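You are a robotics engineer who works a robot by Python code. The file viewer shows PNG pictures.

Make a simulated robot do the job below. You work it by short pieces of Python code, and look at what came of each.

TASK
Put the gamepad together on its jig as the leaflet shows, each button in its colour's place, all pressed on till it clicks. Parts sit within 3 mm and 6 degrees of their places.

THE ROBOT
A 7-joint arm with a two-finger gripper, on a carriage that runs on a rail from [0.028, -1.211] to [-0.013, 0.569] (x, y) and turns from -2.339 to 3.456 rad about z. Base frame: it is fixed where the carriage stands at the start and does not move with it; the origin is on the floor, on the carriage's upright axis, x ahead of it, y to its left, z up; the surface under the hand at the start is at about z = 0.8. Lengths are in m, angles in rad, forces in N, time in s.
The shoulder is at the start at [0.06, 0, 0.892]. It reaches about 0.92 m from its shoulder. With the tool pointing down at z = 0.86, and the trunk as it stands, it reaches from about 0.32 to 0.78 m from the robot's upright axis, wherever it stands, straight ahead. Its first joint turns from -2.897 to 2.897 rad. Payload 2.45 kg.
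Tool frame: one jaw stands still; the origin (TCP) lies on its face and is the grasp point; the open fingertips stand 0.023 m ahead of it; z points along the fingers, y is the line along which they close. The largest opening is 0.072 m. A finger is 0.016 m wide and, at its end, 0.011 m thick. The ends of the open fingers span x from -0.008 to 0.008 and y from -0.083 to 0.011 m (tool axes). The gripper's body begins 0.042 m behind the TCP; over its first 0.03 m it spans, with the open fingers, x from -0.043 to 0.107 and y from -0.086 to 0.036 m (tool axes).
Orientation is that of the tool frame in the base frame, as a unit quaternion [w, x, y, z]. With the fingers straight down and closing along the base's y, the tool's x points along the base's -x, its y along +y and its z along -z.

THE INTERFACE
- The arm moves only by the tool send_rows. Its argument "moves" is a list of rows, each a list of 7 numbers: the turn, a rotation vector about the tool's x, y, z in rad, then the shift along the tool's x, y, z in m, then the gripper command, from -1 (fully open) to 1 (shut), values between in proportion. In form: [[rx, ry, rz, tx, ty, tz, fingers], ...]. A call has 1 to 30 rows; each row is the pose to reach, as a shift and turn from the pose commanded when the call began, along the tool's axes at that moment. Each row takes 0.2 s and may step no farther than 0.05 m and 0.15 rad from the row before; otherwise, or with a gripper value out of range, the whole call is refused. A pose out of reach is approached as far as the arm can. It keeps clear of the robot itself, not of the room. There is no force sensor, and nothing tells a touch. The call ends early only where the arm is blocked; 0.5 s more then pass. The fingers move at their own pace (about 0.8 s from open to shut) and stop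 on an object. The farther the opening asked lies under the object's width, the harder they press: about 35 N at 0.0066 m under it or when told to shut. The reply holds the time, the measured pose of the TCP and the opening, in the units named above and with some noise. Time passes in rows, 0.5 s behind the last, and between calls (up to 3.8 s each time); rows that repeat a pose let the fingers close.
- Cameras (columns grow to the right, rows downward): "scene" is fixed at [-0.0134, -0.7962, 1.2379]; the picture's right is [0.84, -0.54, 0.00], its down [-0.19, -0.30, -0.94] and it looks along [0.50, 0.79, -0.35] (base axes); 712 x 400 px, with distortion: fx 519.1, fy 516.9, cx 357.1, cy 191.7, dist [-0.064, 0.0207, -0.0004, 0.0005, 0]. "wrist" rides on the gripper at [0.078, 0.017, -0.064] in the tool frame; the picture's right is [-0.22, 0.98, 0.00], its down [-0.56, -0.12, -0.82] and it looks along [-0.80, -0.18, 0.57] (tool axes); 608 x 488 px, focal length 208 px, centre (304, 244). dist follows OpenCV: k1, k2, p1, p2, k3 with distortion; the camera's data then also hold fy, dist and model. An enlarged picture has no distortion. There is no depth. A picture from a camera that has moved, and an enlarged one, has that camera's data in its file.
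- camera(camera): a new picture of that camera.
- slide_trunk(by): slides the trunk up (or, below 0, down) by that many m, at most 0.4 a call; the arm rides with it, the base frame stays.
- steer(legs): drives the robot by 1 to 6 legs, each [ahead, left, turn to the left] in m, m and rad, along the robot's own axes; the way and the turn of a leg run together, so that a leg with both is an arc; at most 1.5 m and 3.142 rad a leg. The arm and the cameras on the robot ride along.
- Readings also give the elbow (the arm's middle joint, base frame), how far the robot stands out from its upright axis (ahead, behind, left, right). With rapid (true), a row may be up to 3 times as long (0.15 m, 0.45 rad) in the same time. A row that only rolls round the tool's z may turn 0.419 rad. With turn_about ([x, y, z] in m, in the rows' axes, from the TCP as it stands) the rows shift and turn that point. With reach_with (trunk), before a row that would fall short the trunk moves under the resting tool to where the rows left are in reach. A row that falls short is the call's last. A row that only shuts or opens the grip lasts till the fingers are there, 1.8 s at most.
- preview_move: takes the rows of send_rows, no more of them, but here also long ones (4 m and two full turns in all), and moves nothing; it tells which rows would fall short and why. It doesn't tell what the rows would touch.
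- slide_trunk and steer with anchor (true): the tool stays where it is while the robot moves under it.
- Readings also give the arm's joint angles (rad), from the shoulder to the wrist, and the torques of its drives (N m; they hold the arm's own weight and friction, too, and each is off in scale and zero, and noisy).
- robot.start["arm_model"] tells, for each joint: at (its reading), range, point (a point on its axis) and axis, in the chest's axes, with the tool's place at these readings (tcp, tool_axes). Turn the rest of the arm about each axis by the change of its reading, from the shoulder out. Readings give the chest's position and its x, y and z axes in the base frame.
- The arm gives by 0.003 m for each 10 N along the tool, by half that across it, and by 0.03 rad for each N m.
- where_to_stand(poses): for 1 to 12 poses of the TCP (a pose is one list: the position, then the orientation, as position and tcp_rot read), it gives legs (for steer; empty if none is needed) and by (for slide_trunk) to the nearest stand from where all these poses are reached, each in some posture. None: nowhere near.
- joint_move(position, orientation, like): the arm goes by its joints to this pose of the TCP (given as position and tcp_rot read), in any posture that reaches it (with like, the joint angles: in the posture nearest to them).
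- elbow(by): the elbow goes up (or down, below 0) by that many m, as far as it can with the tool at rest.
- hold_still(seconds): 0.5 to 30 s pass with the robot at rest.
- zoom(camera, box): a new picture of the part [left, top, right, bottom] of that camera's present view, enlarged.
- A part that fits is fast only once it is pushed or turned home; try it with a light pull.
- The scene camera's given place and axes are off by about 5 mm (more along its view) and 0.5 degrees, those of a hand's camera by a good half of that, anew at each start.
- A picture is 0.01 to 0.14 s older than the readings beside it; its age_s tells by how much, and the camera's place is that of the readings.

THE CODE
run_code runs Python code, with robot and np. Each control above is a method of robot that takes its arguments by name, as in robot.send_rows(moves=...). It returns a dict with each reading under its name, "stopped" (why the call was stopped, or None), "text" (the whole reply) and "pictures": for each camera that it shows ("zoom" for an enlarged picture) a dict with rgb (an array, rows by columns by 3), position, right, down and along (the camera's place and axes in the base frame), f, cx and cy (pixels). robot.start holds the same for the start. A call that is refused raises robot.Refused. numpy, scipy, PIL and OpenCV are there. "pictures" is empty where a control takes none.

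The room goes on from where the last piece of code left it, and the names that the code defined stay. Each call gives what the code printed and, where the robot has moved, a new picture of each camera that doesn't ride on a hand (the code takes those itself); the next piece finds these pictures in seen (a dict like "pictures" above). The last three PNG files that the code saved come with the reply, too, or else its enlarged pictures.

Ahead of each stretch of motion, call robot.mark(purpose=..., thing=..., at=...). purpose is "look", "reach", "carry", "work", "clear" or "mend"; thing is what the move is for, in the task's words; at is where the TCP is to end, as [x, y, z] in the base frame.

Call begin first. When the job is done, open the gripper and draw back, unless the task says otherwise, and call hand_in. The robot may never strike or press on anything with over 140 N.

Request:
begin()

```text
The code runs in /workdir/runs/start0.
t: 0.0
position: [0.398, -0.12, 1.0536]
tcp_rot: [-0.001, 0.0, 1.0, 0.0]
grip_width: 0.0719
joint angles: [0.251, -0.002, -0.091, 1.885, -0.435, 1.496, -0.775]
joint torques: [0.12, -11.91, -0.03, -6.81, -0.12, -0.06, -0.05]
elbow: [0.092, -0.0134, 1.2968]
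trunk travel left (down, up): [-0.375, 0.215]
robot x, y, heading: [0.0, 0.0006, 0.002]
stands out: [0.462, 0.228, 0.782, 1.424]
chest position: [-0.0009, -0.0002, 0.8923]
chest axes: [[1.0, 0.0, 0.0], [0.0, 1.0, 0.0], [0.0, 0.0, 1.0]]
at 0 s; pictures: scene
```

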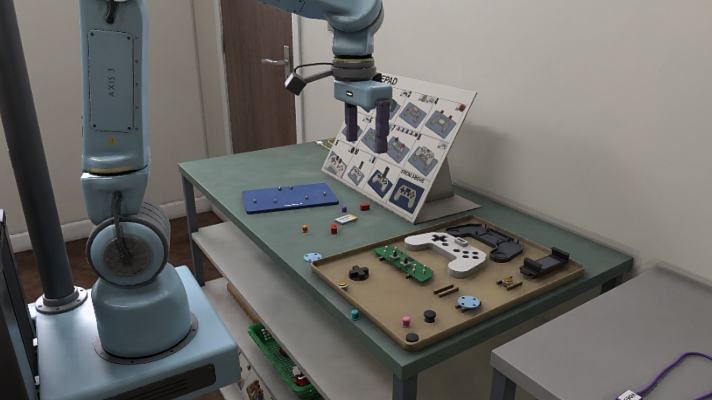

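```python
from PIL import Image
import cv2, json
print({k:v for k,v in robot.start.items() if k not in('pictures',)})
def save(p,name):
    Image.fromarray(np.asarray(p['rgb']).astype(np.uint8)).save(name)
Z={}
def zoom(cam,box,name):
    r=robot.zoom(camera=cam,box=box); p=r['pictures']['zoom']; save(p,name+'.png'); Z[name]=p
    print(name,p['rgb'].shape,{k:v for k,v in p.items() if k!='rgb'})
    return p
zoom('scene',[310,60,490,230],'leaf')
zoom('scene',[230,170,400,270],'jig')
r=robot.camera(camera='wrist'); save(r['pictures']['wrist'],'w0.png'); Z['w0']=r['pictures']['wrist']
print({k:v for k,v in Z['w0'].items() if k!='rgb'})
```

```text
{'stopped': None, 'text': 't: 0.0\nposition: [0.398, -0.12, 1.0536]\ntcp_rot: [-0.001, 0.0, 1.0, 0.0]\ngrip_width: 0.0719\njoint angles: [0.251, -0.002, -0.091, 1.885, -0.435, 1.496, -0.775]\njoint torques: [0.12, -11.91, -0.03, -6.81, -0.12, -0.06, -0.05]\nelbow: [0.092, -0.0134, 1.2968]\ntrunk travel left (down, up): [-0.375, 0.215]\nrobot x, y, heading: [0.0, 0.0006, 0.002]\nstands out: [0.462, 0.228, 0.782, 1.424]\nchest position: [-0.0009, -0.0002, 0.8923]\nchest axes: [[1.0, 0.0, 0.0], [0.0, 1.0, 0.0], [0.0, 0.0, 1.0]]', 't': 0.0, 'position': [0.398, -0.12, 1.0536], 'tcp_rot': [-0.001, 0.0, 1.0, 0.0], 'grip_width': 0.0719, 'joint angles': [0.251, -0.002, -0.091, 1.885, -0.435, 1.496, -0.775], 'joint torques': [0.12, -11.91, -0.03, -6.81, -0.12, -0.06, -0.05], 'elbow': [0.092, -0.0134, 1.2968], 'trunk travel left (down, up)': [-0.375, 0.215], 'robot x, y, heading': [0.0, 0.0006, 0.002], 'stands out': [0.462, 0.228, 0.782, 1.424], 'chest position': [-0.0009, -0.0002, 0.8923], 'chest axes': [[1.0, 0.0, 0.0], [0.0, 1.0, 0.0], [0.0, 0.0, 1.0]], 'arm_model': {'at': [0.25045, -0.00192, -0.09023, 1.88443, -0.43424, 1.49522, -0.77493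], 'range': [[-2.86234, 2.86234], [-1.46608, 2.05949], [-2.56563, 2.56563], [0.03491, 2.56563], [-2.86234, 2.86234], [-2.86234, 2.86234], [-3.00197, 3.00197]], 'point': [[0.06, 0.0, -0.1684], [0.06, 0.0, 0.0], [0.0598, 0.0001, 0.1218], [0.0953, -0.0126, 0.406], [0.1994, -0.0495, 0.4106], [0.3971, -0.1196, 0.343], [0.3972, -0.1196, 0.273]], 'axis': [[0.0, 0.0, -1.0], [0.2479, 0.9688, 0.0], [-0.0019, 0.0005, 1.0], [0.3342, 0.9425, 0.0002], [0.8971, -0.3181, -0.3067], [0.606, 0.6187, -0.5], [0.0001, 0.0001, -1.0]], 'slides': [False, False, False, False, False, False, False], 'tcp': [0.3972, -0.1196, 0.1614], 'tool_axes': [[-1.0, 0.0, -0.0001], [0.0001, 1.0, 0.0001], [0.0001, 0.0001, -1.0]]}}
leaf (398, 712, 3) {'position': array([-0.0134, -0.7962,  1.2379]), 'right': array([ 0.8441, -0.5362,  0.    ]), 'down': array([-0.1888, -0.2972, -0.936 ]), 'along': array([ 0.5018,  0.7901, -0.3521]), 'f': 1200.9, 'cx': 255.8, 'cy': 308.2, 'age_s': 0.104}
jig (398, 712, 3) {'position': array([-0.0134, -0.7962,  1.2379]), 'right': array([ 0.8441, -0.5362,  0.    ]), 'down': array([-0.1888, -0.2972, -0.936 ]), 'along': array([ 0.5018,  0.7901, -0.3521]), 'f': 2045.6, 'cx': 523.1, 'cy': 86.1, 'age_s': 0.104}
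{'position': array([ 0.3197, -0.1015,  1.1178]), 'right': array([2.180e-01, 9.759e-01, 1.000e-04]), 'down': array([ 0.5597, -0.1251,  0.8192]), 'along': array([ 0.7995, -0.1785, -0.5735]), 'f': 207.6, 'cx': 304.0, 'cy': 244.0, 'age_s': 0.114}
at 0 s; pictures: leaf.png, jig.png, w0.png
```

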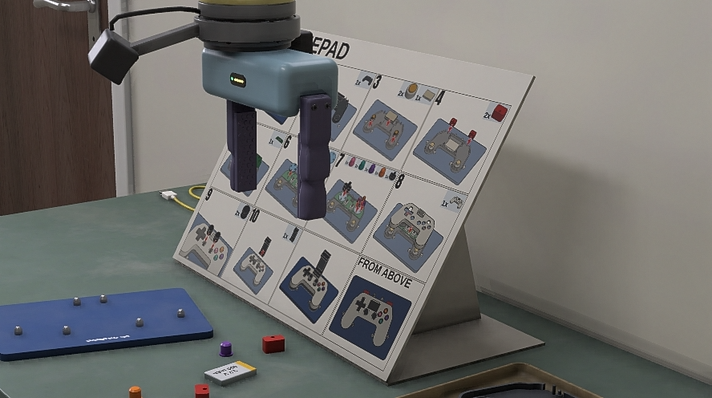

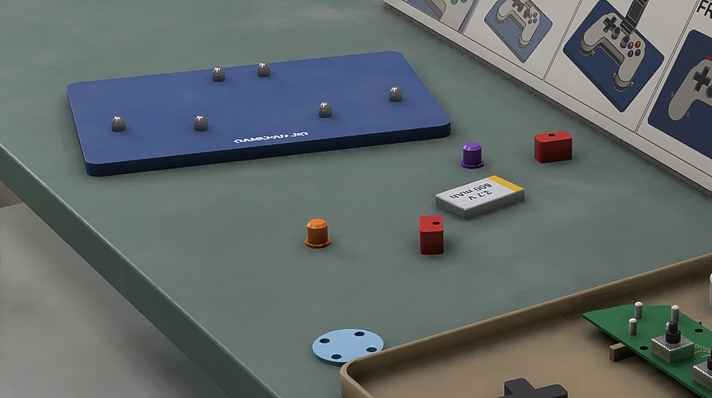

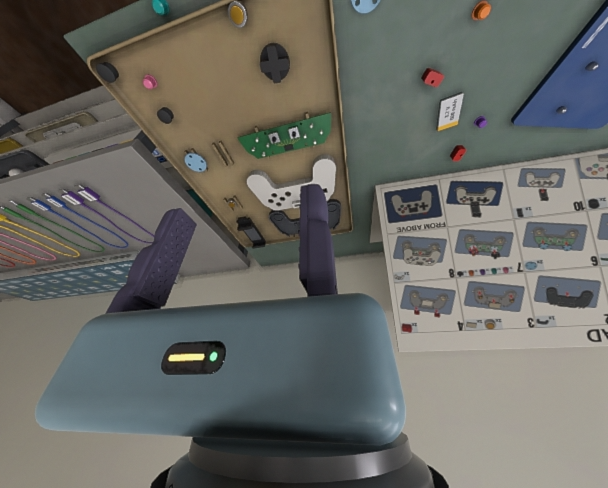

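```python
def zz(cam,cx,cy,w,name,rot=False,asp=None):
    if cam=='wrist': h=w*488/608
    else: h=w*400/712
    box=[cx-w/2,cy-h/2,cx+w/2,cy+h/2]
    r=robot.zoom(camera=cam,box=[round(b,2) for b in box]); p=r['pictures']['zoom']; Z[name]=p
    a=np.asarray(p['rgb']).astype(np.uint8)
    if rot: a=a[::-1,::-1]
    Image.fromarray(np.ascontiguousarray(a)).save(name+'.png')
    return p
p=zz('wrist',455,300,130,'l1',True); print({k:v for k,v in p.items() if k!='rgb'},p['rgb'].shape)
p=zz('wrist',545,290,120,'l2',True)
p=zz('wrist',455,225,130,'l3',True)
```

```text
{'position': array([ 0.3197, -0.1015,  1.1178]), 'right': array([2.180e-01, 9.759e-01, 1.000e-04]), 'down': array([ 0.5597, -0.1251,  0.8192]), 'along': array([ 0.7995, -0.1785, -0.5735]), 'f': 970.2, 'cx': -401.8, 'cy': -17.8, 'age_s': 0.114} (488, 608, 3)
at 0 s; pictures: l1.png, l2.png, l3.png
```

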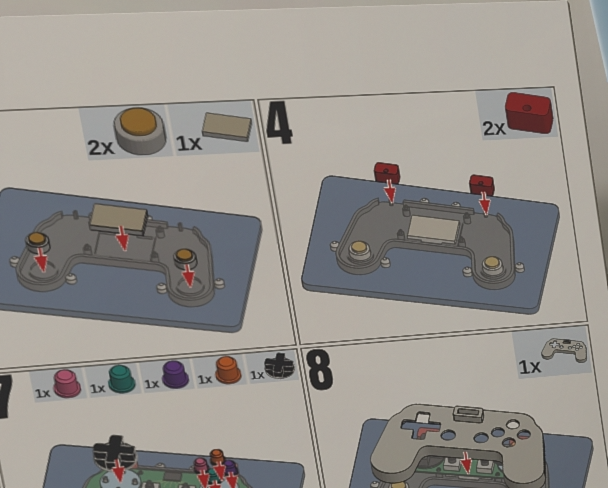

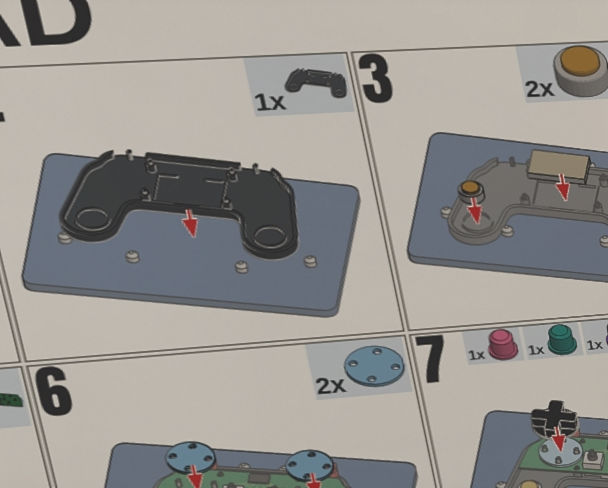

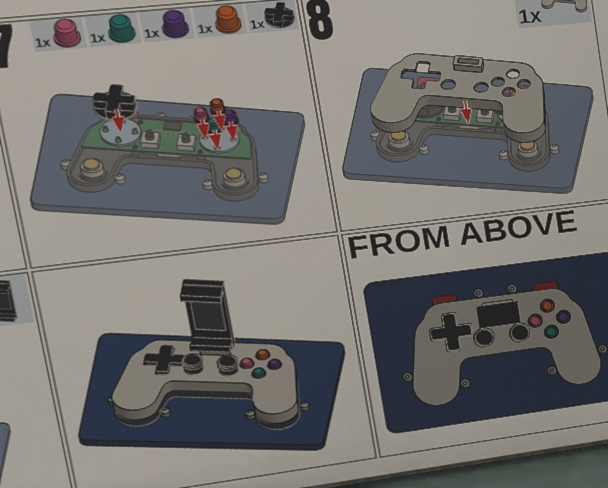

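```python
p=zz('wrist',557,225,102,'l1',True)
p=zz('wrist',557,175,102,'l2',True)
p=zz('scene',345,160,118,'l3')
```

```text
at 0 s; pictures: l1.png, l2.png, l3.png
```

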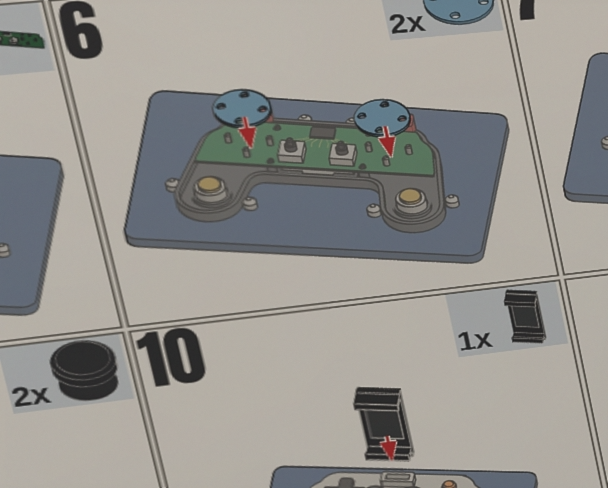

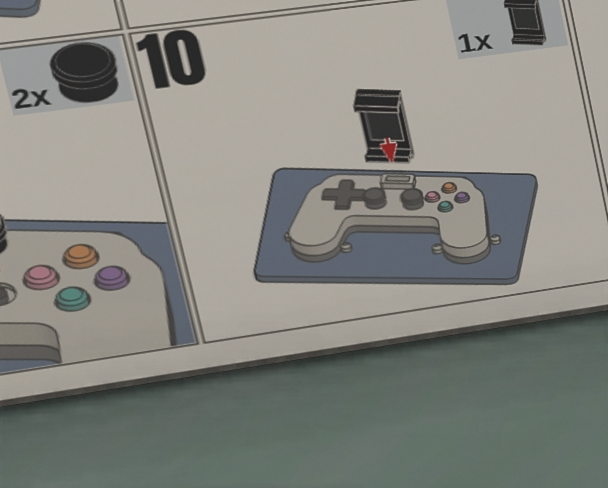

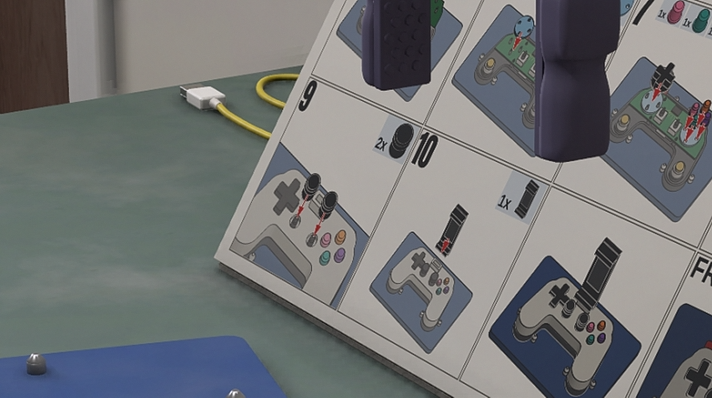

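```python
p=zz('scene',390,290,170,'l1')
p=zz('scene',500,260,170,'l2')
p=zz('scene',440,310,170,'l3')
```

```text
at 0 s; pictures: l1.png, l2.png, l3.png
```

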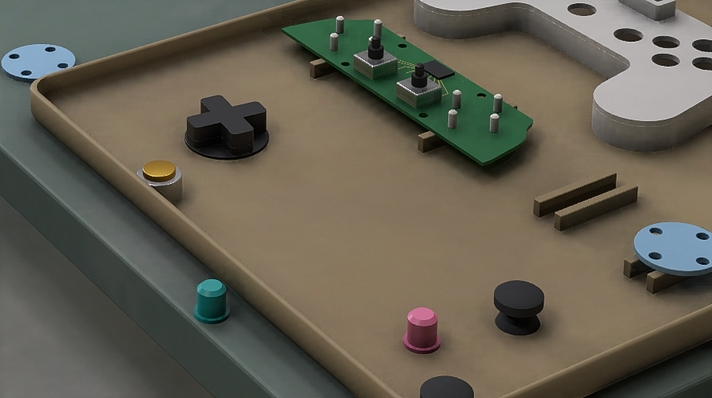

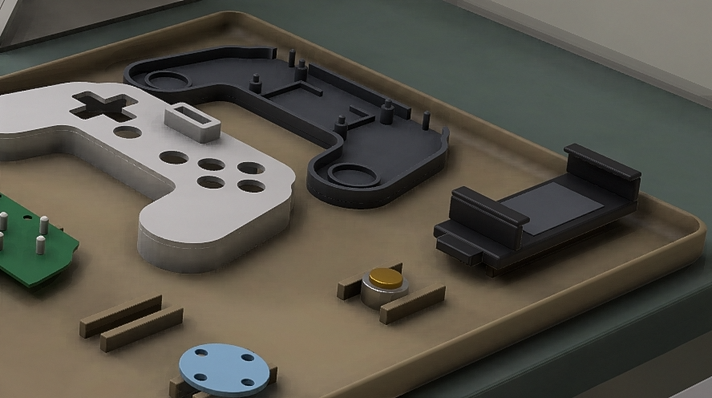

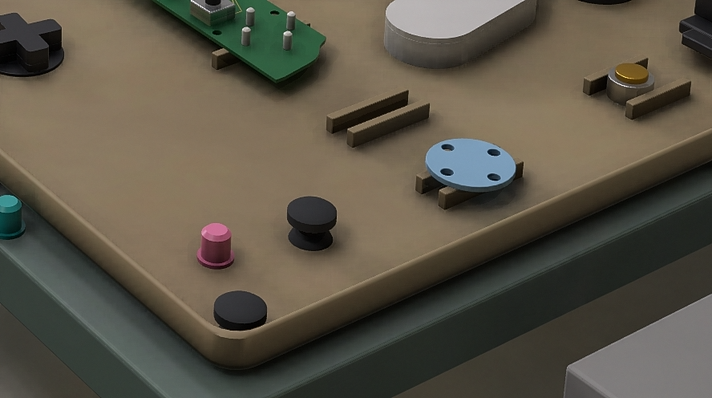

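```python
import time
p=zz('wrist',295,205,120,'l1',True)
p=zz('wrist',285,130,110,'l2',True)
p=zz('wrist',460,110,110,'l3',True)
```

```text
at 0 s; pictures: l1.png, l2.png, l3.png
```

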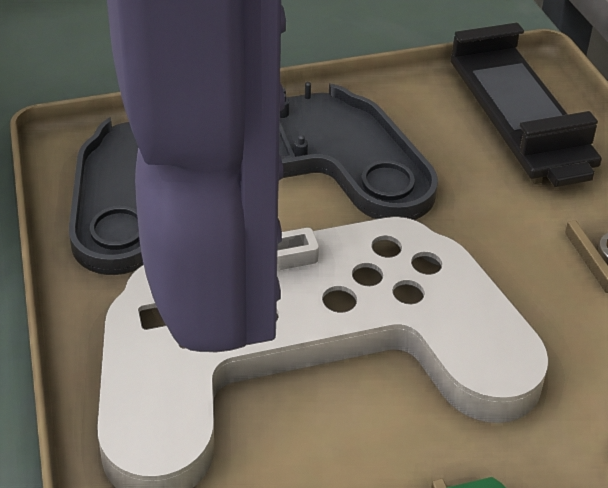

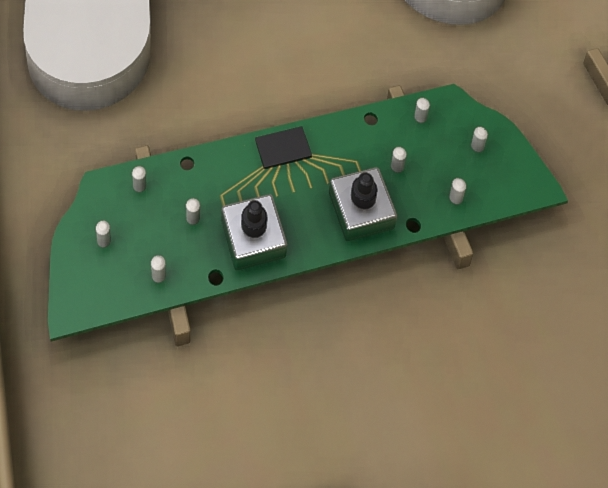

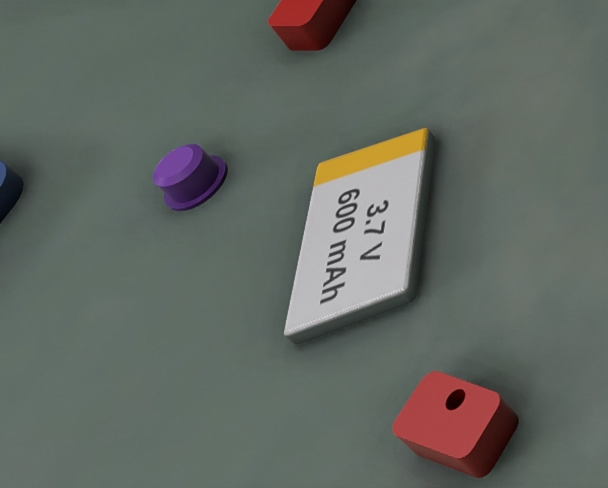

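```python
p=zz('scene',380,105,118,'l1')
p=zz('scene',485,240,118,'l2')
p=zz('scene',290,197,118,'l3')
```

```text
at 0 s; pictures: l1.png, l2.png, l3.png
```

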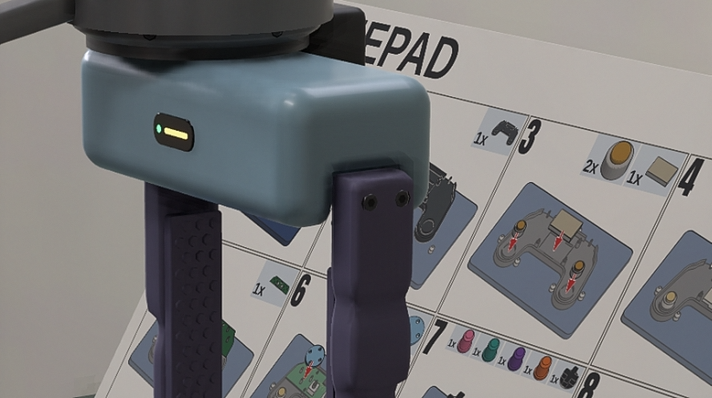

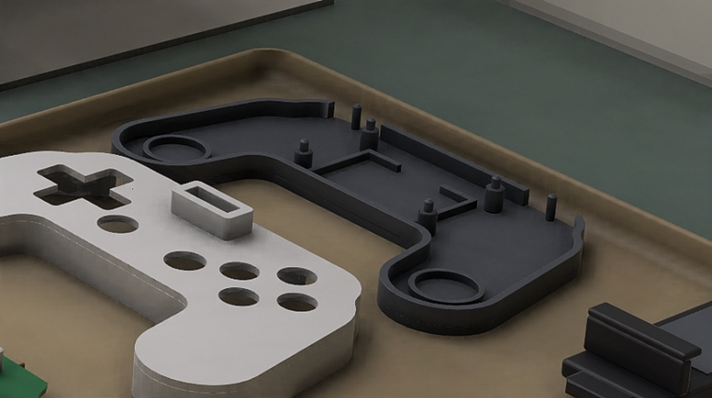

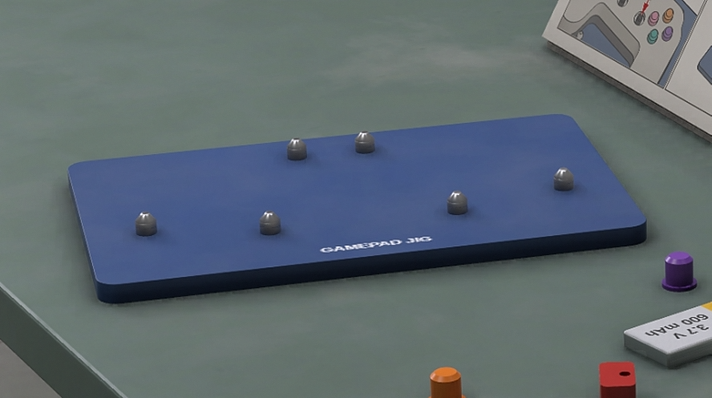

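```python
lib = r'''
import numpy as np, cv2, pickle, time
from PIL import Image, ImageDraw
from scipy.spatial.transform import Rotation as Rot
np.set_printoptions(precision=4,suppress=True,linewidth=150)
def q2R(q): return Rot.from_quat([q[1],q[2],q[3],q[0]]).as_matrix()
def R2q(R):
    q=Rot.from_matrix(R).as_quat(); return [q[3],q[0],q[1],q[2]]
def camR(p):
    R=np.array([p['right'],p['down'],p['along']],float).T
    u,s,vt=np.linalg.svd(R); return u@vt
def ray(p,uv):
    uv=np.asarray(uv,float)
    d=np.stack([(uv[...,0]-p['cx'])/p['f'],(uv[...,1]-p['cy'])/p['f'],np.ones(uv.shape[:-1])],-1)
    d=d@camR(p).T
    return d/np.linalg.norm(d,axis=-1,keepdims=True)
def onz(p,uv,z):
    d=ray(p,uv); o=np.asarray(p['position'],float)
    return o+d*((z-o[2])/d[...,2])[...,None]
def proj(p,X):
    c=(np.asarray(X,float)-np.asarray(p['position']))@camR(p)
    return np.stack([p['cx']+p['f']*c[...,0]/c[...,2],p['cy']+p['f']*c[...,1]/c[...,2]],-1)
def tri(obs):
    A=np.zeros((3,3));b=np.zeros(3)
    for p,uv in obs:
        d=ray(p,uv);M=np.eye(3)-np.outer(d,d);A+=M;b+=M@np.asarray(p['position'])
    X=np.linalg.solve(A,b)
    res=[np.linalg.norm(np.cross(X-p['position'],ray(p,uv))) for p,uv in obs]
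    return X,np.array(res)
def sv(a,name): Image.fromarray(np.ascontiguousarray(np.clip(a,0,255).astype(np.uint8))).save(name+'.png')
'''
open('lib.py','w').write(lib); exec(lib)
def tiles(cam,box,w):
    W,H=(608,488) if cam=='wrist' else (712,400)
    h=w*H/W; out=[]
    nx=int(np.ceil((box[2]-box[0]-w)/(w*0.92)))+1; ny=int(np.ceil((box[3]-box[1]-h)/(h*0.92)))+1
    for y in np.linspace(box[1],max(box[1],box[3]-h),max(ny,1)):
        for x in np.linspace(box[0],max(box[0],box[2]-w),max(nx,1)):
            out.append(robot.zoom(camera=cam,box=[float(x),float(y),float(x+w),float(y+h)])['pictures']['zoom'])
    return out
t0=time.time()
S0=tiles('scene',[230,170,600,360],119)
W0=tiles('wrist',[60,0,608,270],102)
print(len(S0),len(W0),time.time()-t0)
def ortho(ps,z,xr,yr,res):
    # picture: up=+x, left=+y
    xs=np.arange(xr[1],xr[0],-res); ys=np.arange(yr[1],yr[0],-res)
    X=np.stack(np.meshgrid(xs,ys,indexing='ij')+[np.full((len(xs),len(ys)),z)],-1) if False else np.stack([*np.meshgrid(xs,ys,indexing='ij'),np.full((len(xs),len(ys)),z)],-1)
    out=np.zeros(X.shape,np.float32); best=np.zeros(X.shape[:2])
    for p in ps:
        uv=proj(p,X).astype(np.float32); h,w=p['rgb'].shape[:2]
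        m=np.minimum(np.minimum(uv[...,0],w-1-uv[...,0]),np.minimum(uv[...,1],h-1-uv[...,1]))
        m=np.where(((X-p['position'])@np.asarray(p['along']))>0,m,-1)*1.0
        im=cv2.remap(np.asarray(p['rgb']).astype(np.float32),uv[...,0],uv[...,1],cv2.INTER_LINEAR)
        k=m>best; out[k]=im[k]; best[k]=m[k]
    return out
def grid(im,xr,yr,res,step=0.05):
    I=Image.fromarray(np.clip(im,0,255).astype(np.uint8)); D=ImageDraw.Draw(I,'RGBA')
    for x in np.arange(np.ceil(xr[0]/step)*step,xr[1],step):
        r=(xr[1]-x)/res; D.line([(0,r),(I.width,r)],fill=(255,255,0,70)); D.text((2,r),'%.3f'%x,fill=(255,255,0,255))
    for y in np.arange(np.ceil(yr[0]/step)*step,yr[1],step):
        c=(yr[1]-y)/res; D.line([(c,0),(c,I.height)],fill=(255,255,0,70)); D.text((c+2,2),'%.3f'%y,fill=(255,255,0,255))
    return np.array(I)
xr=(0.25,0.85);yr=(-0.5,0.4)
sv(grid(ortho(S0,0.8,xr,yr,0.0007),xr,yr,0.0007),'o1')
sv(grid(ortho(W0,0.8,xr,yr,0.0007),xr,yr,0.0007),'o2')
```

```text
16 24 35.832698345184326
at 0 s; pictures: o1.png, o2.png
```

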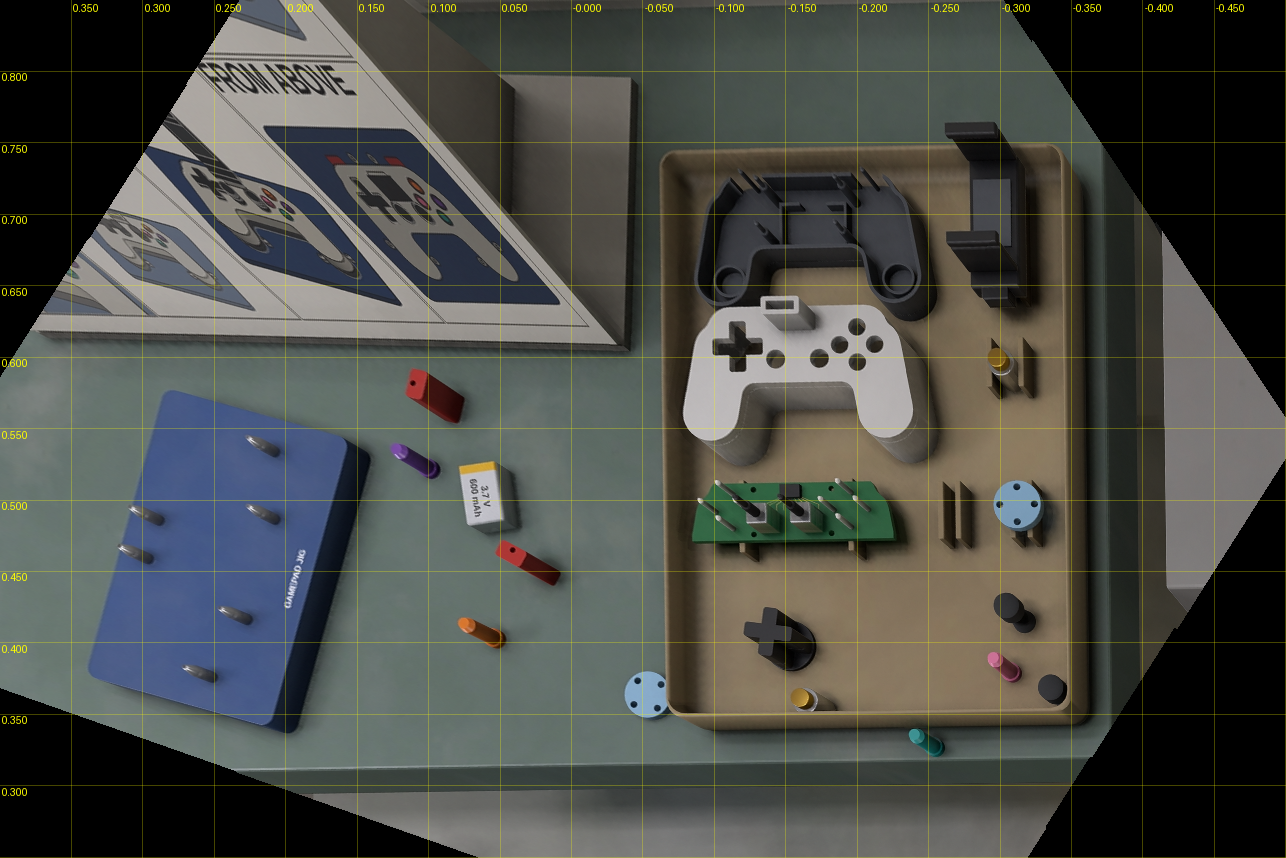

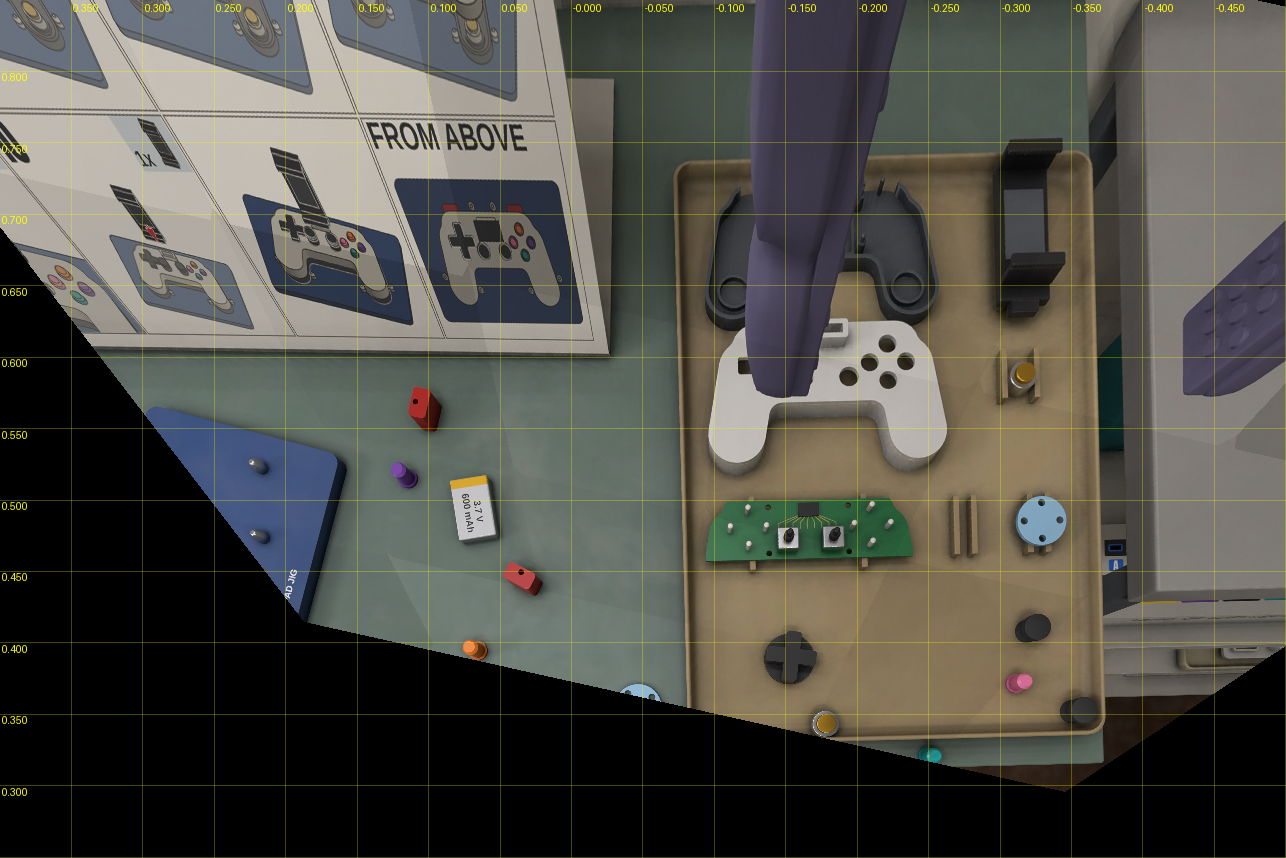

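```python
print(np.unique(np.array([np.r_[p['position'],p['right'],p['down'],p['along']] for p in W0]),axis=0))
for i in range(4):
    r=robot.camera(camera='wrist'); p=r['pictures']['wrist']
    print({k:v for k,v in r.items() if k not in('pictures',)}); print({k:v for k,v in p.items() if k!='rgb'})
print([m for m in dir(robot) if not m.startswith('_')])
p=zz('wrist',495,297,60,'l1',True)
p=zz('wrist',428,298,66,'l2',True)
p=zz('wrist',413,205,66,'l3',True)
```

```text
[[ 0.3197 -0.1015  1.1178  0.218   0.9759  0.0001  0.5597 -0.1251  0.8192  0.7995 -0.1785 -0.5735]]
{'stopped': None, 'text': 'taken', 'taken': ''}
{'position': array([ 0.3197, -0.1015,  1.1178]), 'right': array([0.218 , 0.9759, 0.0001]), 'down': array([ 0.5597, -0.1251,  0.8192]), 'along': array([ 0.7995, -0.1785, -0.5735]), 'f': 207.6, 'cx': 304.0, 'cy': 244.0, 'age_s': 0.114}
{'stopped': None, 'text': 'taken', 'taken': ''}
{'position': array([ 0.3197, -0.1015,  1.1178]), 'right': array([0.218 , 0.9759, 0.0001]), 'down': array([ 0.5597, -0.1251,  0.8192]), 'along': array([ 0.7995, -0.1785, -0.5735]), 'f': 207.6, 'cx': 304.0, 'cy': 244.0, 'age_s': 0.114}
{'stopped': None, 'text': 'taken', 'taken': ''}
{'position': array([ 0.3197, -0.1015,  1.1178]), 'right': array([0.218 , 0.9759, 0.0001]), 'down': array([ 0.5597, -0.1251,  0.8192]), 'along': array([ 0.7995, -0.1785, -0.5735]), 'f': 207.6, 'cx': 304.0, 'cy': 244.0, 'age_s': 0.114}
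{'stopped': None, 'text': 'taken', 'taken': ''}
{'position': array([ 0.3197, -0.1015,  1.1178]), 'right': array([0.218 , 0.9759, 0.0001]), 'down': array([ 0.5597, -0.1251,  0.8192]), 'along': array([ 0.7995, -0.1785, -0.5735]), 'f': 207.6, 'cx': 304.0, 'cy': 244.0, 'age_s': 0.114}
['Refused', 'start']
at 0 s; pictures: l1.png, l2.png, l3.png
```

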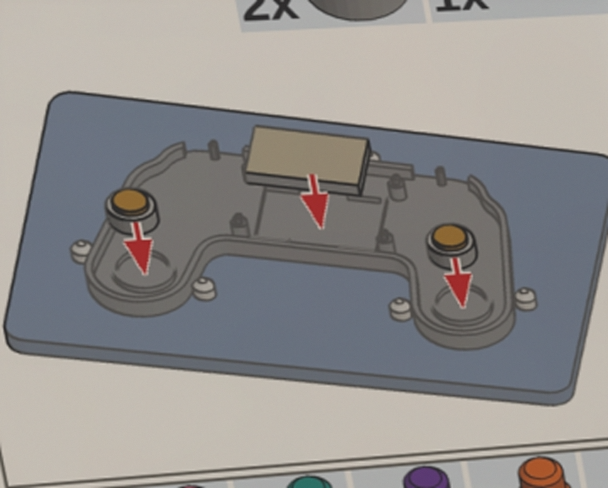

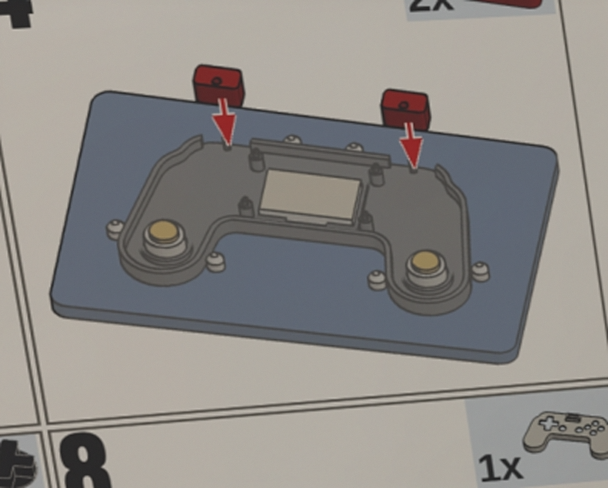

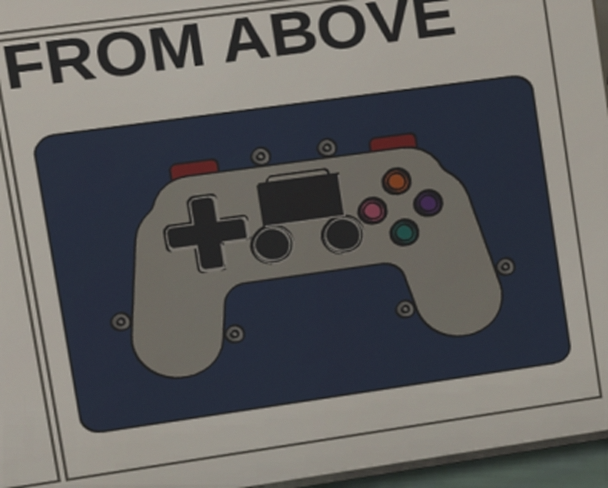

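```python
R0=np.diag([-1.,1,-1]); p0=np.array([0.3972,-0.1188,1.0536])
def draw(p,pts,name,lines=(),rot=False,scale=2,col=(255,255,0)):
    I=Image.fromarray(np.asarray(p['rgb']).astype(np.uint8)); I=I.resize((I.width*scale,I.height*scale),Image.BICUBIC); D=ImageDraw.Draw(I)
    f=lambda X:(proj(p,X)+0.5)*scale-0.5
    for X in pts:
        u=f(X); D.line([(u[0]-5,u[1]),(u[0]+5,u[1])],fill=col); D.line([(u[0],u[1]-5),(u[0],u[1]+5)],fill=col)
    for L in lines:
        D.line([tuple(u) for u in f(np.array(L))],fill=col)
    if rot: I=I.rotate(180)
    I.save(name+'.png')
pf=zz('wrist',315,215,102,'l1'); pm=zz('wrist',165,235,102,'l2')
def box_lines(x0,x1,y0,y1,z0,z1,R,t):
    c=lambda x,y,z:t+R@np.array([x,y,z])
    L=[[c(x0,y0,z),c(x1,y0,z),c(x1,y1,z),c(x0,y1,z),c(x0,y0,z)] for z in(z0,z1)]
    L+=[[c(x,y,z0),c(x,y,z1)] for x in(x0,x1) for y in (y0,y1)]
    return L
draw(pf,[],'l1',box_lines(-.008,.008,0,.011,0,.023,R0,p0))
draw(pm,[],'l2',box_lines(-.008,.008,-.083,-.072,0,.023,R0,p0))
p=zz('scene',366,128,119,'l3')
draw(p,[],'l3',box_lines(-.008,.008,-.083,-.072,0,.023,R0,p0)+box_lines(-.008,.008,0,.011,0,.023,R0,p0))
```

```text
at 0 s; pictures: l1.png, l2.png, l3.png
```

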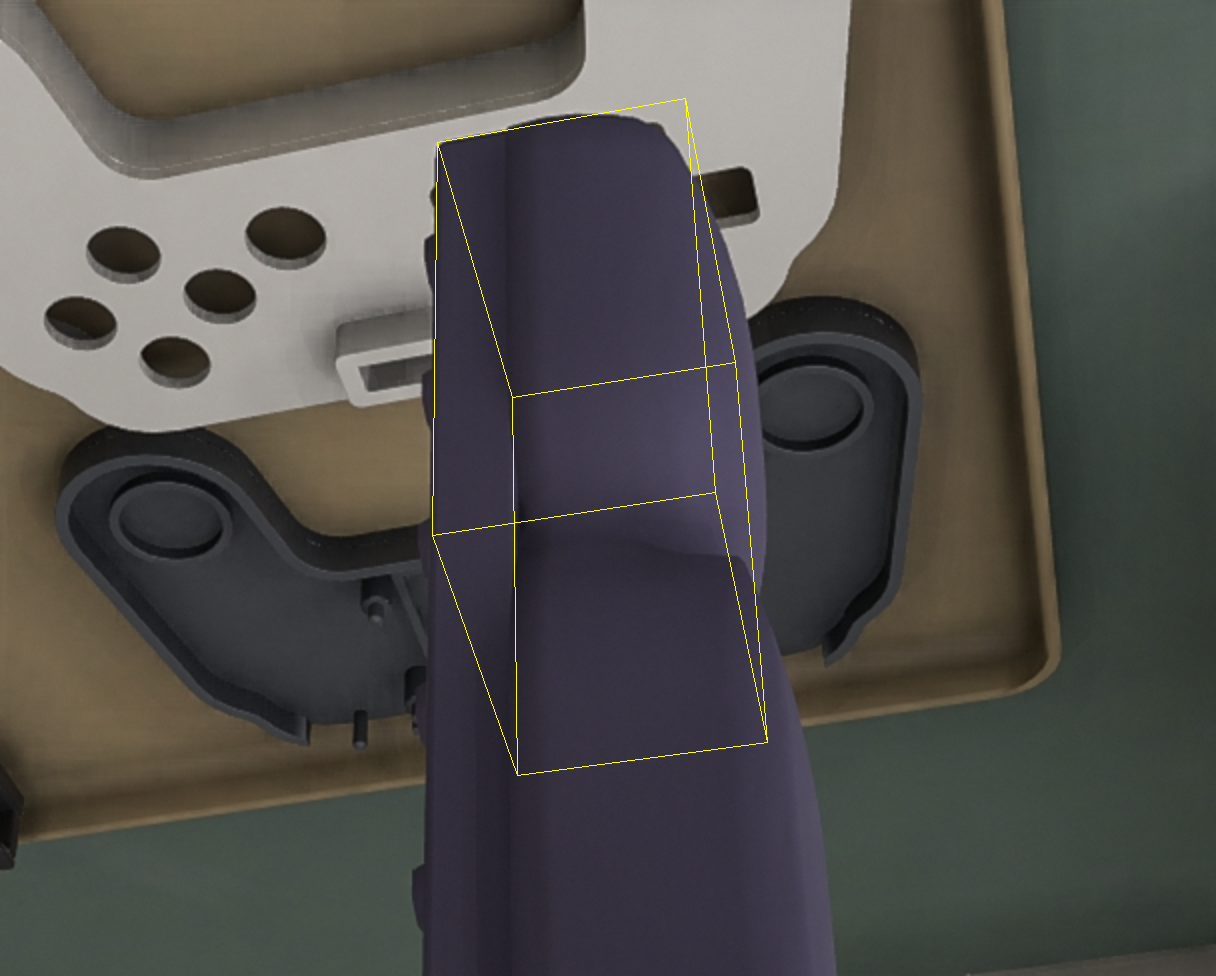

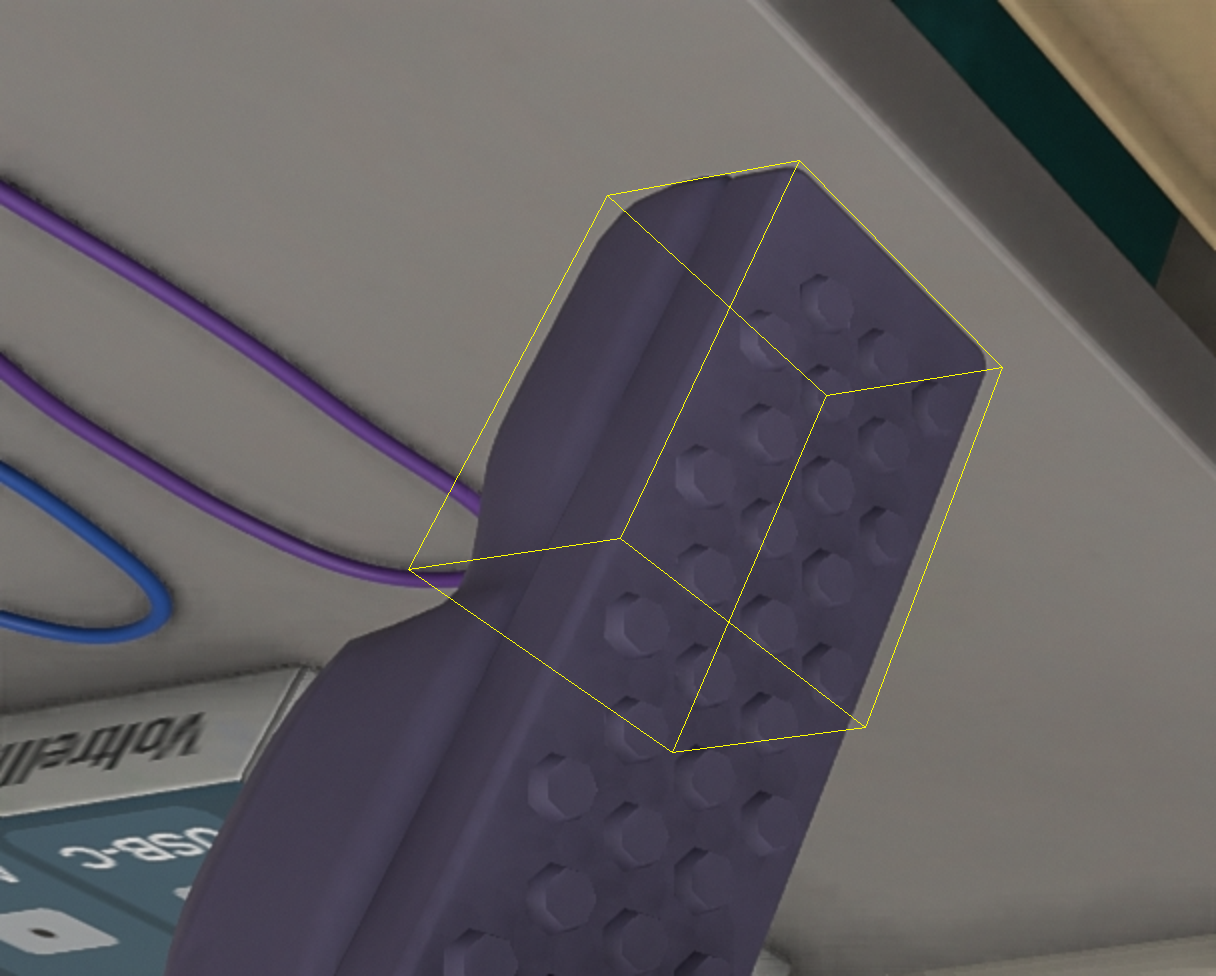

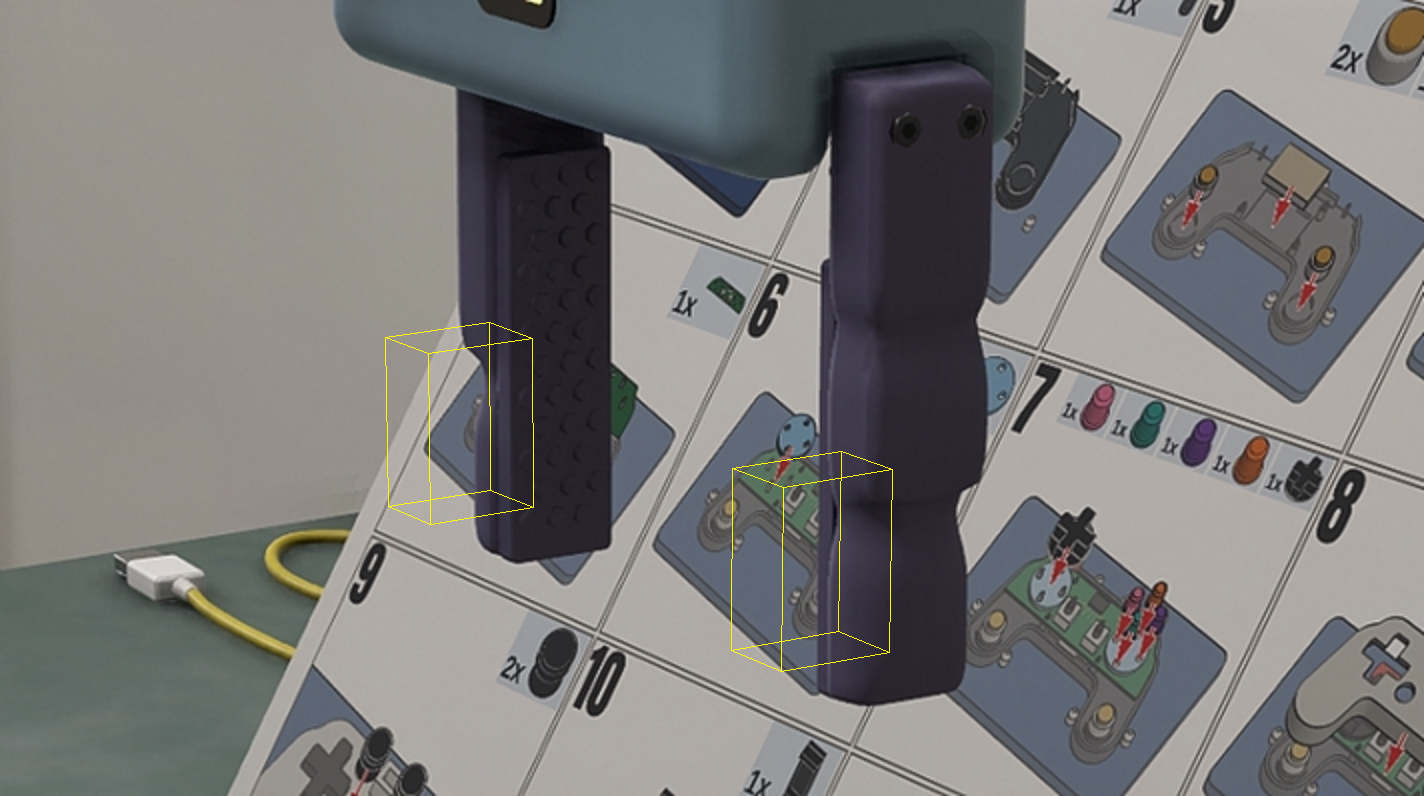

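```python
lib2 = r'''
RD=np.diag([-1.,1,-1])
def Rz(a): return Rot.from_euler('z',a,degrees=True).as_matrix()
def Ryaw(a): return Rz(a)@RD
def gcmd(w): return float(np.clip(1-w/0.036,-1,1))
class St: pass
def plan(vias,start=None,vmax=0.042,wmax=0.135,blend=0.03,amax=0.45,vend=None):
    # vias: list of (p,R,g[,slow]) ; corners are rounded; timing eased at both ends
    s0=start or (ST.p,ST.R,ST.g)
    V=[(np.array(s0[0],float),s0[1],s0[2],1.0)]+[(np.array(v[0],float),v[1],v[2],v[3] if len(v)>3 else 1.0) for v in vias]
    P=[];Q=[];G=[];F=[]
    R00=V[0][1]
    for a,b in zip(V[:-1],V[1:]):
        dr=Rot.from_matrix(a[1].T@b[1]).as_rotvec()
        L=max(np.linalg.norm(b[0]-a[0]),np.linalg.norm(dr)*vmax/wmax,1e-4)
        n=max(2,int(L/0.0005))
        t=np.arange(n)/n
        P.append(a[0]+np.outer(t,b[0]-a[0])); Q.append((Rot.from_matrix(a[1])*Rot.from_rotvec(np.outer(t,dr))).as_quat()); G.append(a[2]+t*(b[2]-a[2])); F.append(np.full(n,b[3]))
    ends=np.cumsum([len(x) for x in P])
    P=np.vstack(P+[V[-1][0][None]]);Q=np.vstack(Q+[Rot.from_matrix(V[-1][1]).as_quat()[None]]);G=np.r_[np.concatenate(G),V[-1][2]];F=np.r_[np.concatenate(F),V[-1][3]]
    for i in range(1,len(Q)):
        if Q[i]@Q[i-1]<0: Q[i]*=-1
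    st=np.r_[0,ends]
    for k in range(1,len(st)-1):
        c=st[k]; m=int(min(blend/0.0005,(st[k]-st[k-1])*0.5,(st[k+1]-st[k])*0.5))
        if m<2: continue
        t=np.linspace(0,1,2*m+1)[:,None]
        for A in (P,Q):
            A[c-m:c+m+1]=(1-t)**2*A[c-m].copy()+2*t*(1-t)*A[c].copy()+t**2*A[c+m].copy()
    Q/=np.linalg.norm(Q,axis=1,keepdims=True); RR=Rot.from_quat(Q)
    ds=np.maximum(np.linalg.norm(np.diff(P,axis=0),axis=1)/vmax,(RR[:-1].inv()*RR[1:]).magnitude()/wmax)+1e-9
    v=F.copy().astype(float); v[0]=min(v[0],0.12); v[-1]=min(v[-1],0.05)
    for i in range(1,len(v)): v[i]=min(v[i],np.sqrt(v[i-1]**2+2*amax*ds[i-1]))
    for i in range(len(v)-2,-1,-1): v[i]=min(v[i],np.sqrt(v[i+1]**2+2*amax*0.7*ds[i]))
    T=np.r_[0,np.cumsum(ds/(0.5*(v[1:]+v[:-1])))]
    n=max(1,int(np.ceil(T[-1]-0.1)))
    out=[]
    for k in range(1,n+1):
        u=np.interp(T[-1]*k/n,T,np.arange(len(T))); i=min(int(u),len(T)-2); f=u-i
        q=Q[i]*(1-f)+Q[i+1]*f
        out.append((P[i]*(1-f)+P[i+1]*f,Rot.from_quat(q/np.linalg.norm(q)).as_matrix(),G[i]*(1-f)+G[i+1]*f))
    out[-1]=(V[-1][0],V[-1][1],V[-1][2])
    return out
def torows(poses):
    return [[*map(float,Rot.from_matrix(ST.R.T@R).as_rotvec()),*map(float,ST.R.T@(p-ST.p)),float(np.clip(g,-1,1))] for p,R,g in poses]
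def send(poses,quiet=False):
    r=None
    for i in range(0,len(poses),30):
        ch=poses[i:i+30]
        r=robot.send_rows(moves=torows(ch))
        ST.last=r
        if r['stopped']:
            print('STOPPED',r['text']); ST.bad=True; LOG.append((None,r)); raise RuntimeError('stopped')
        ST.p,ST.R,ST.g=np.array(ch[-1][0]),ch[-1][1],ch[-1][2]
        LOG.append(((ST.p.copy(),ST.R.copy(),ST.g),{k:v for k,v in r.items() if k!='pictures'}))
    if not quiet:
        e=Rot.from_matrix(q2R(r['tcp_rot'])@ST.R.T).as_rotvec()
        print('t %.1f rows %d cmd'%(r['t'],len(poses)),ST.p,'err mm',np.round((np.array(r['position'])-ST.p)*1e3,1),'mrad',np.round(e*1e3,1),'w',r['grip_width'],'tq',r['joint torques'])
    return r
def go(vias,**k): return send(plan(vias,**k))
def grip(g): return send([(ST.p,ST.R,g)])
def prev(vias,**k):
    ps=plan(vias,**k); 
    if len(ps)>30: ps=ps[1::2]+[ps[-1]]
    r=robot.preview_move(moves=torows(ps)); print(len(ps),r['text']); return r
def mark(purpose,thing,at): robot.mark(purpose=purpose,thing=thing,at=[round(float(a),4) for a in at])
'''
open('lib2.py','w').write(lib2); exec(lib2)
ST=St(); ST.p=p0.copy(); ST.R=R0.copy(); ST.g=-1.0; LOG=[]
prev([((0.56,-0.15,1.0),Ryaw(-45),-1),((0.718,-0.172,0.90),Ryaw(-90),-1),((0.718,-0.172,0.83),Ryaw(-90),-1)])
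for p,R,g in plan([((0.56,-0.15,1.0),Ryaw(-45),-1)]): print(p,Rot.from_matrix(R@RD).as_rotvec())
```

```text
16 every row is in reach
[ 0.4053 -0.1204  1.0509] [ 0.      0.     -0.0393]
[ 0.4237 -0.1239  1.0449] [ 0.      0.     -0.1279]
[ 0.4488 -0.1287  1.0366] [ 0.      0.     -0.2488]
[ 0.474  -0.1335  1.0283] [ 0.      0.     -0.3705]
[ 0.4992 -0.1384  1.02  ] [ 0.      0.     -0.4921]
[ 0.524  -0.1431  1.0119] [ 0.      0.     -0.6117]
[ 0.5432 -0.1468  1.0055] [ 0.      0.     -0.7042]
[ 0.5552 -0.1491  1.0016] [ 0.     0.    -0.762]
[ 0.56 -0.15  1.  ] [ 0.      0.     -0.7854]
at 0 s; pictures: scene
```

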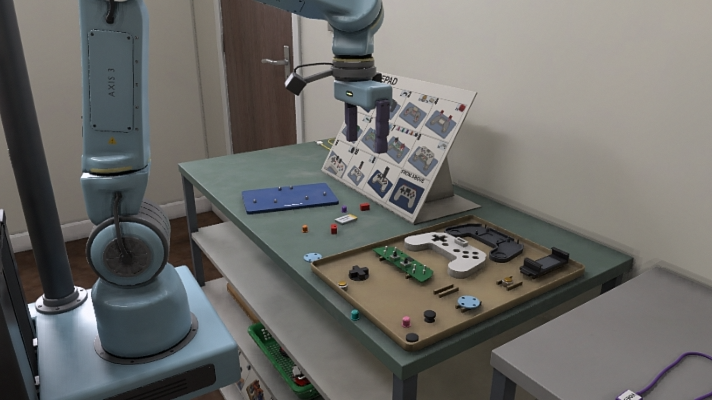

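```python
VIEWS={}
def snap(name,box=None,w=102):
    p=robot.camera(camera='wrist')['pictures']['wrist']
    V=dict(full=p,cmd=(ST.p.copy(),ST.R.copy(),ST.g),tiles=[],last={k:v for k,v in getattr(ST,'last',{}).items() if k!='pictures'})
    if box is not None: V['tiles']=tiles('wrist',box,w)
    VIEWS[name]=V
    Rc=camR(p); 
    print(name,'cam in cmd tool:',np.round(ST.R.T@(p['position']-ST.p)*1e3,2),'rot',np.round(Rot.from_matrix((ST.R.T@Rc)@RC0.T).as_rotvec()*1e3,2),'age',p['age_s'])
    return V
RC0=R0.T@camR(W0[0]); PC0=R0.T@(W0[0]['position']-p0)
VIEWS['v0']=dict(full=Z['w0'],cmd=(p0.copy(),R0.copy(),-1.0),tiles=W0)
mark('reach','bottom shell',(0.718,-0.172,0.83))
go([((0.56,-0.15,1.0),Ryaw(-45),-1)])
V=snap('v1'); sv(V['full']['rgb'],'l1')
```

```text
t 2.3 rows 9 cmd [ 0.56 -0.15  1.  ] err mm [ 0.4 -1.6  0.1] mrad [ 5.5 -2.3 -0.5] w 0.0719 tq [0.57, -22.81, -0.74, -6.46, 0.0, -0.06, -0.06]
v1 cam in cmd tool: [ 78.28  18.03 -63.4 ] rot [-3.02  1.85  0.34] age 0.116
at 2 s; pictures: scene, l1.png
```

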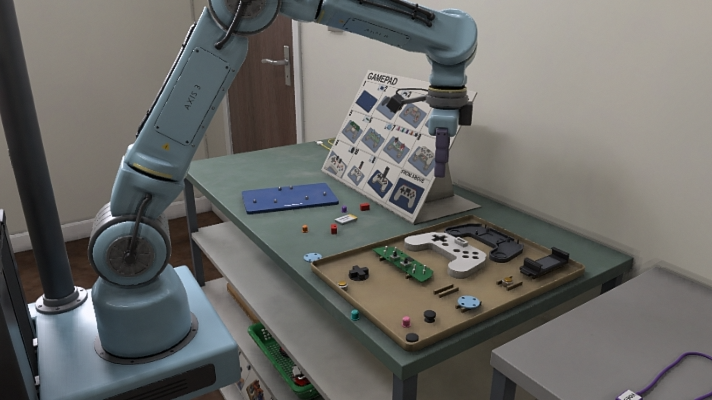

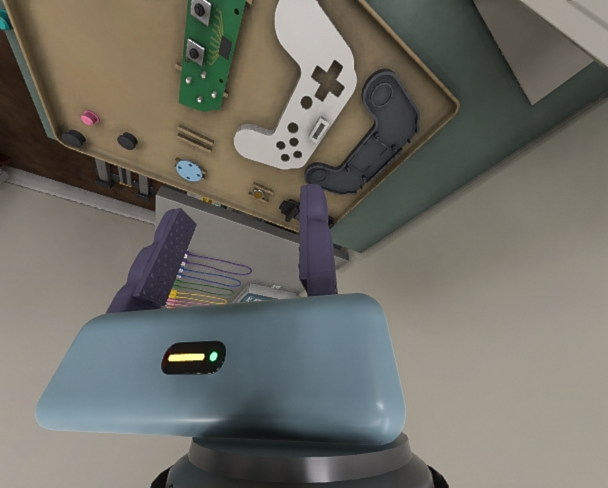

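```python
V=snap('v1',[50,0,470,240])
p=zz('scene',365,110,119,'l1')
p=zz('scene',352,130,70,'l2')
xr=(0.3,0.8);yr=(-0.42,-0.02)
sv(grid(ortho(V['tiles'],0.8,xr,yr,0.0004),xr,yr,0.0004),'o2')
```

```text
v1 cam in cmd tool: [ 78.28  18.03 -63.4 ] rot [-3.02  1.85  0.34] age 0.116
at 2 s; pictures: l1.png, l2.png, o2.png
```

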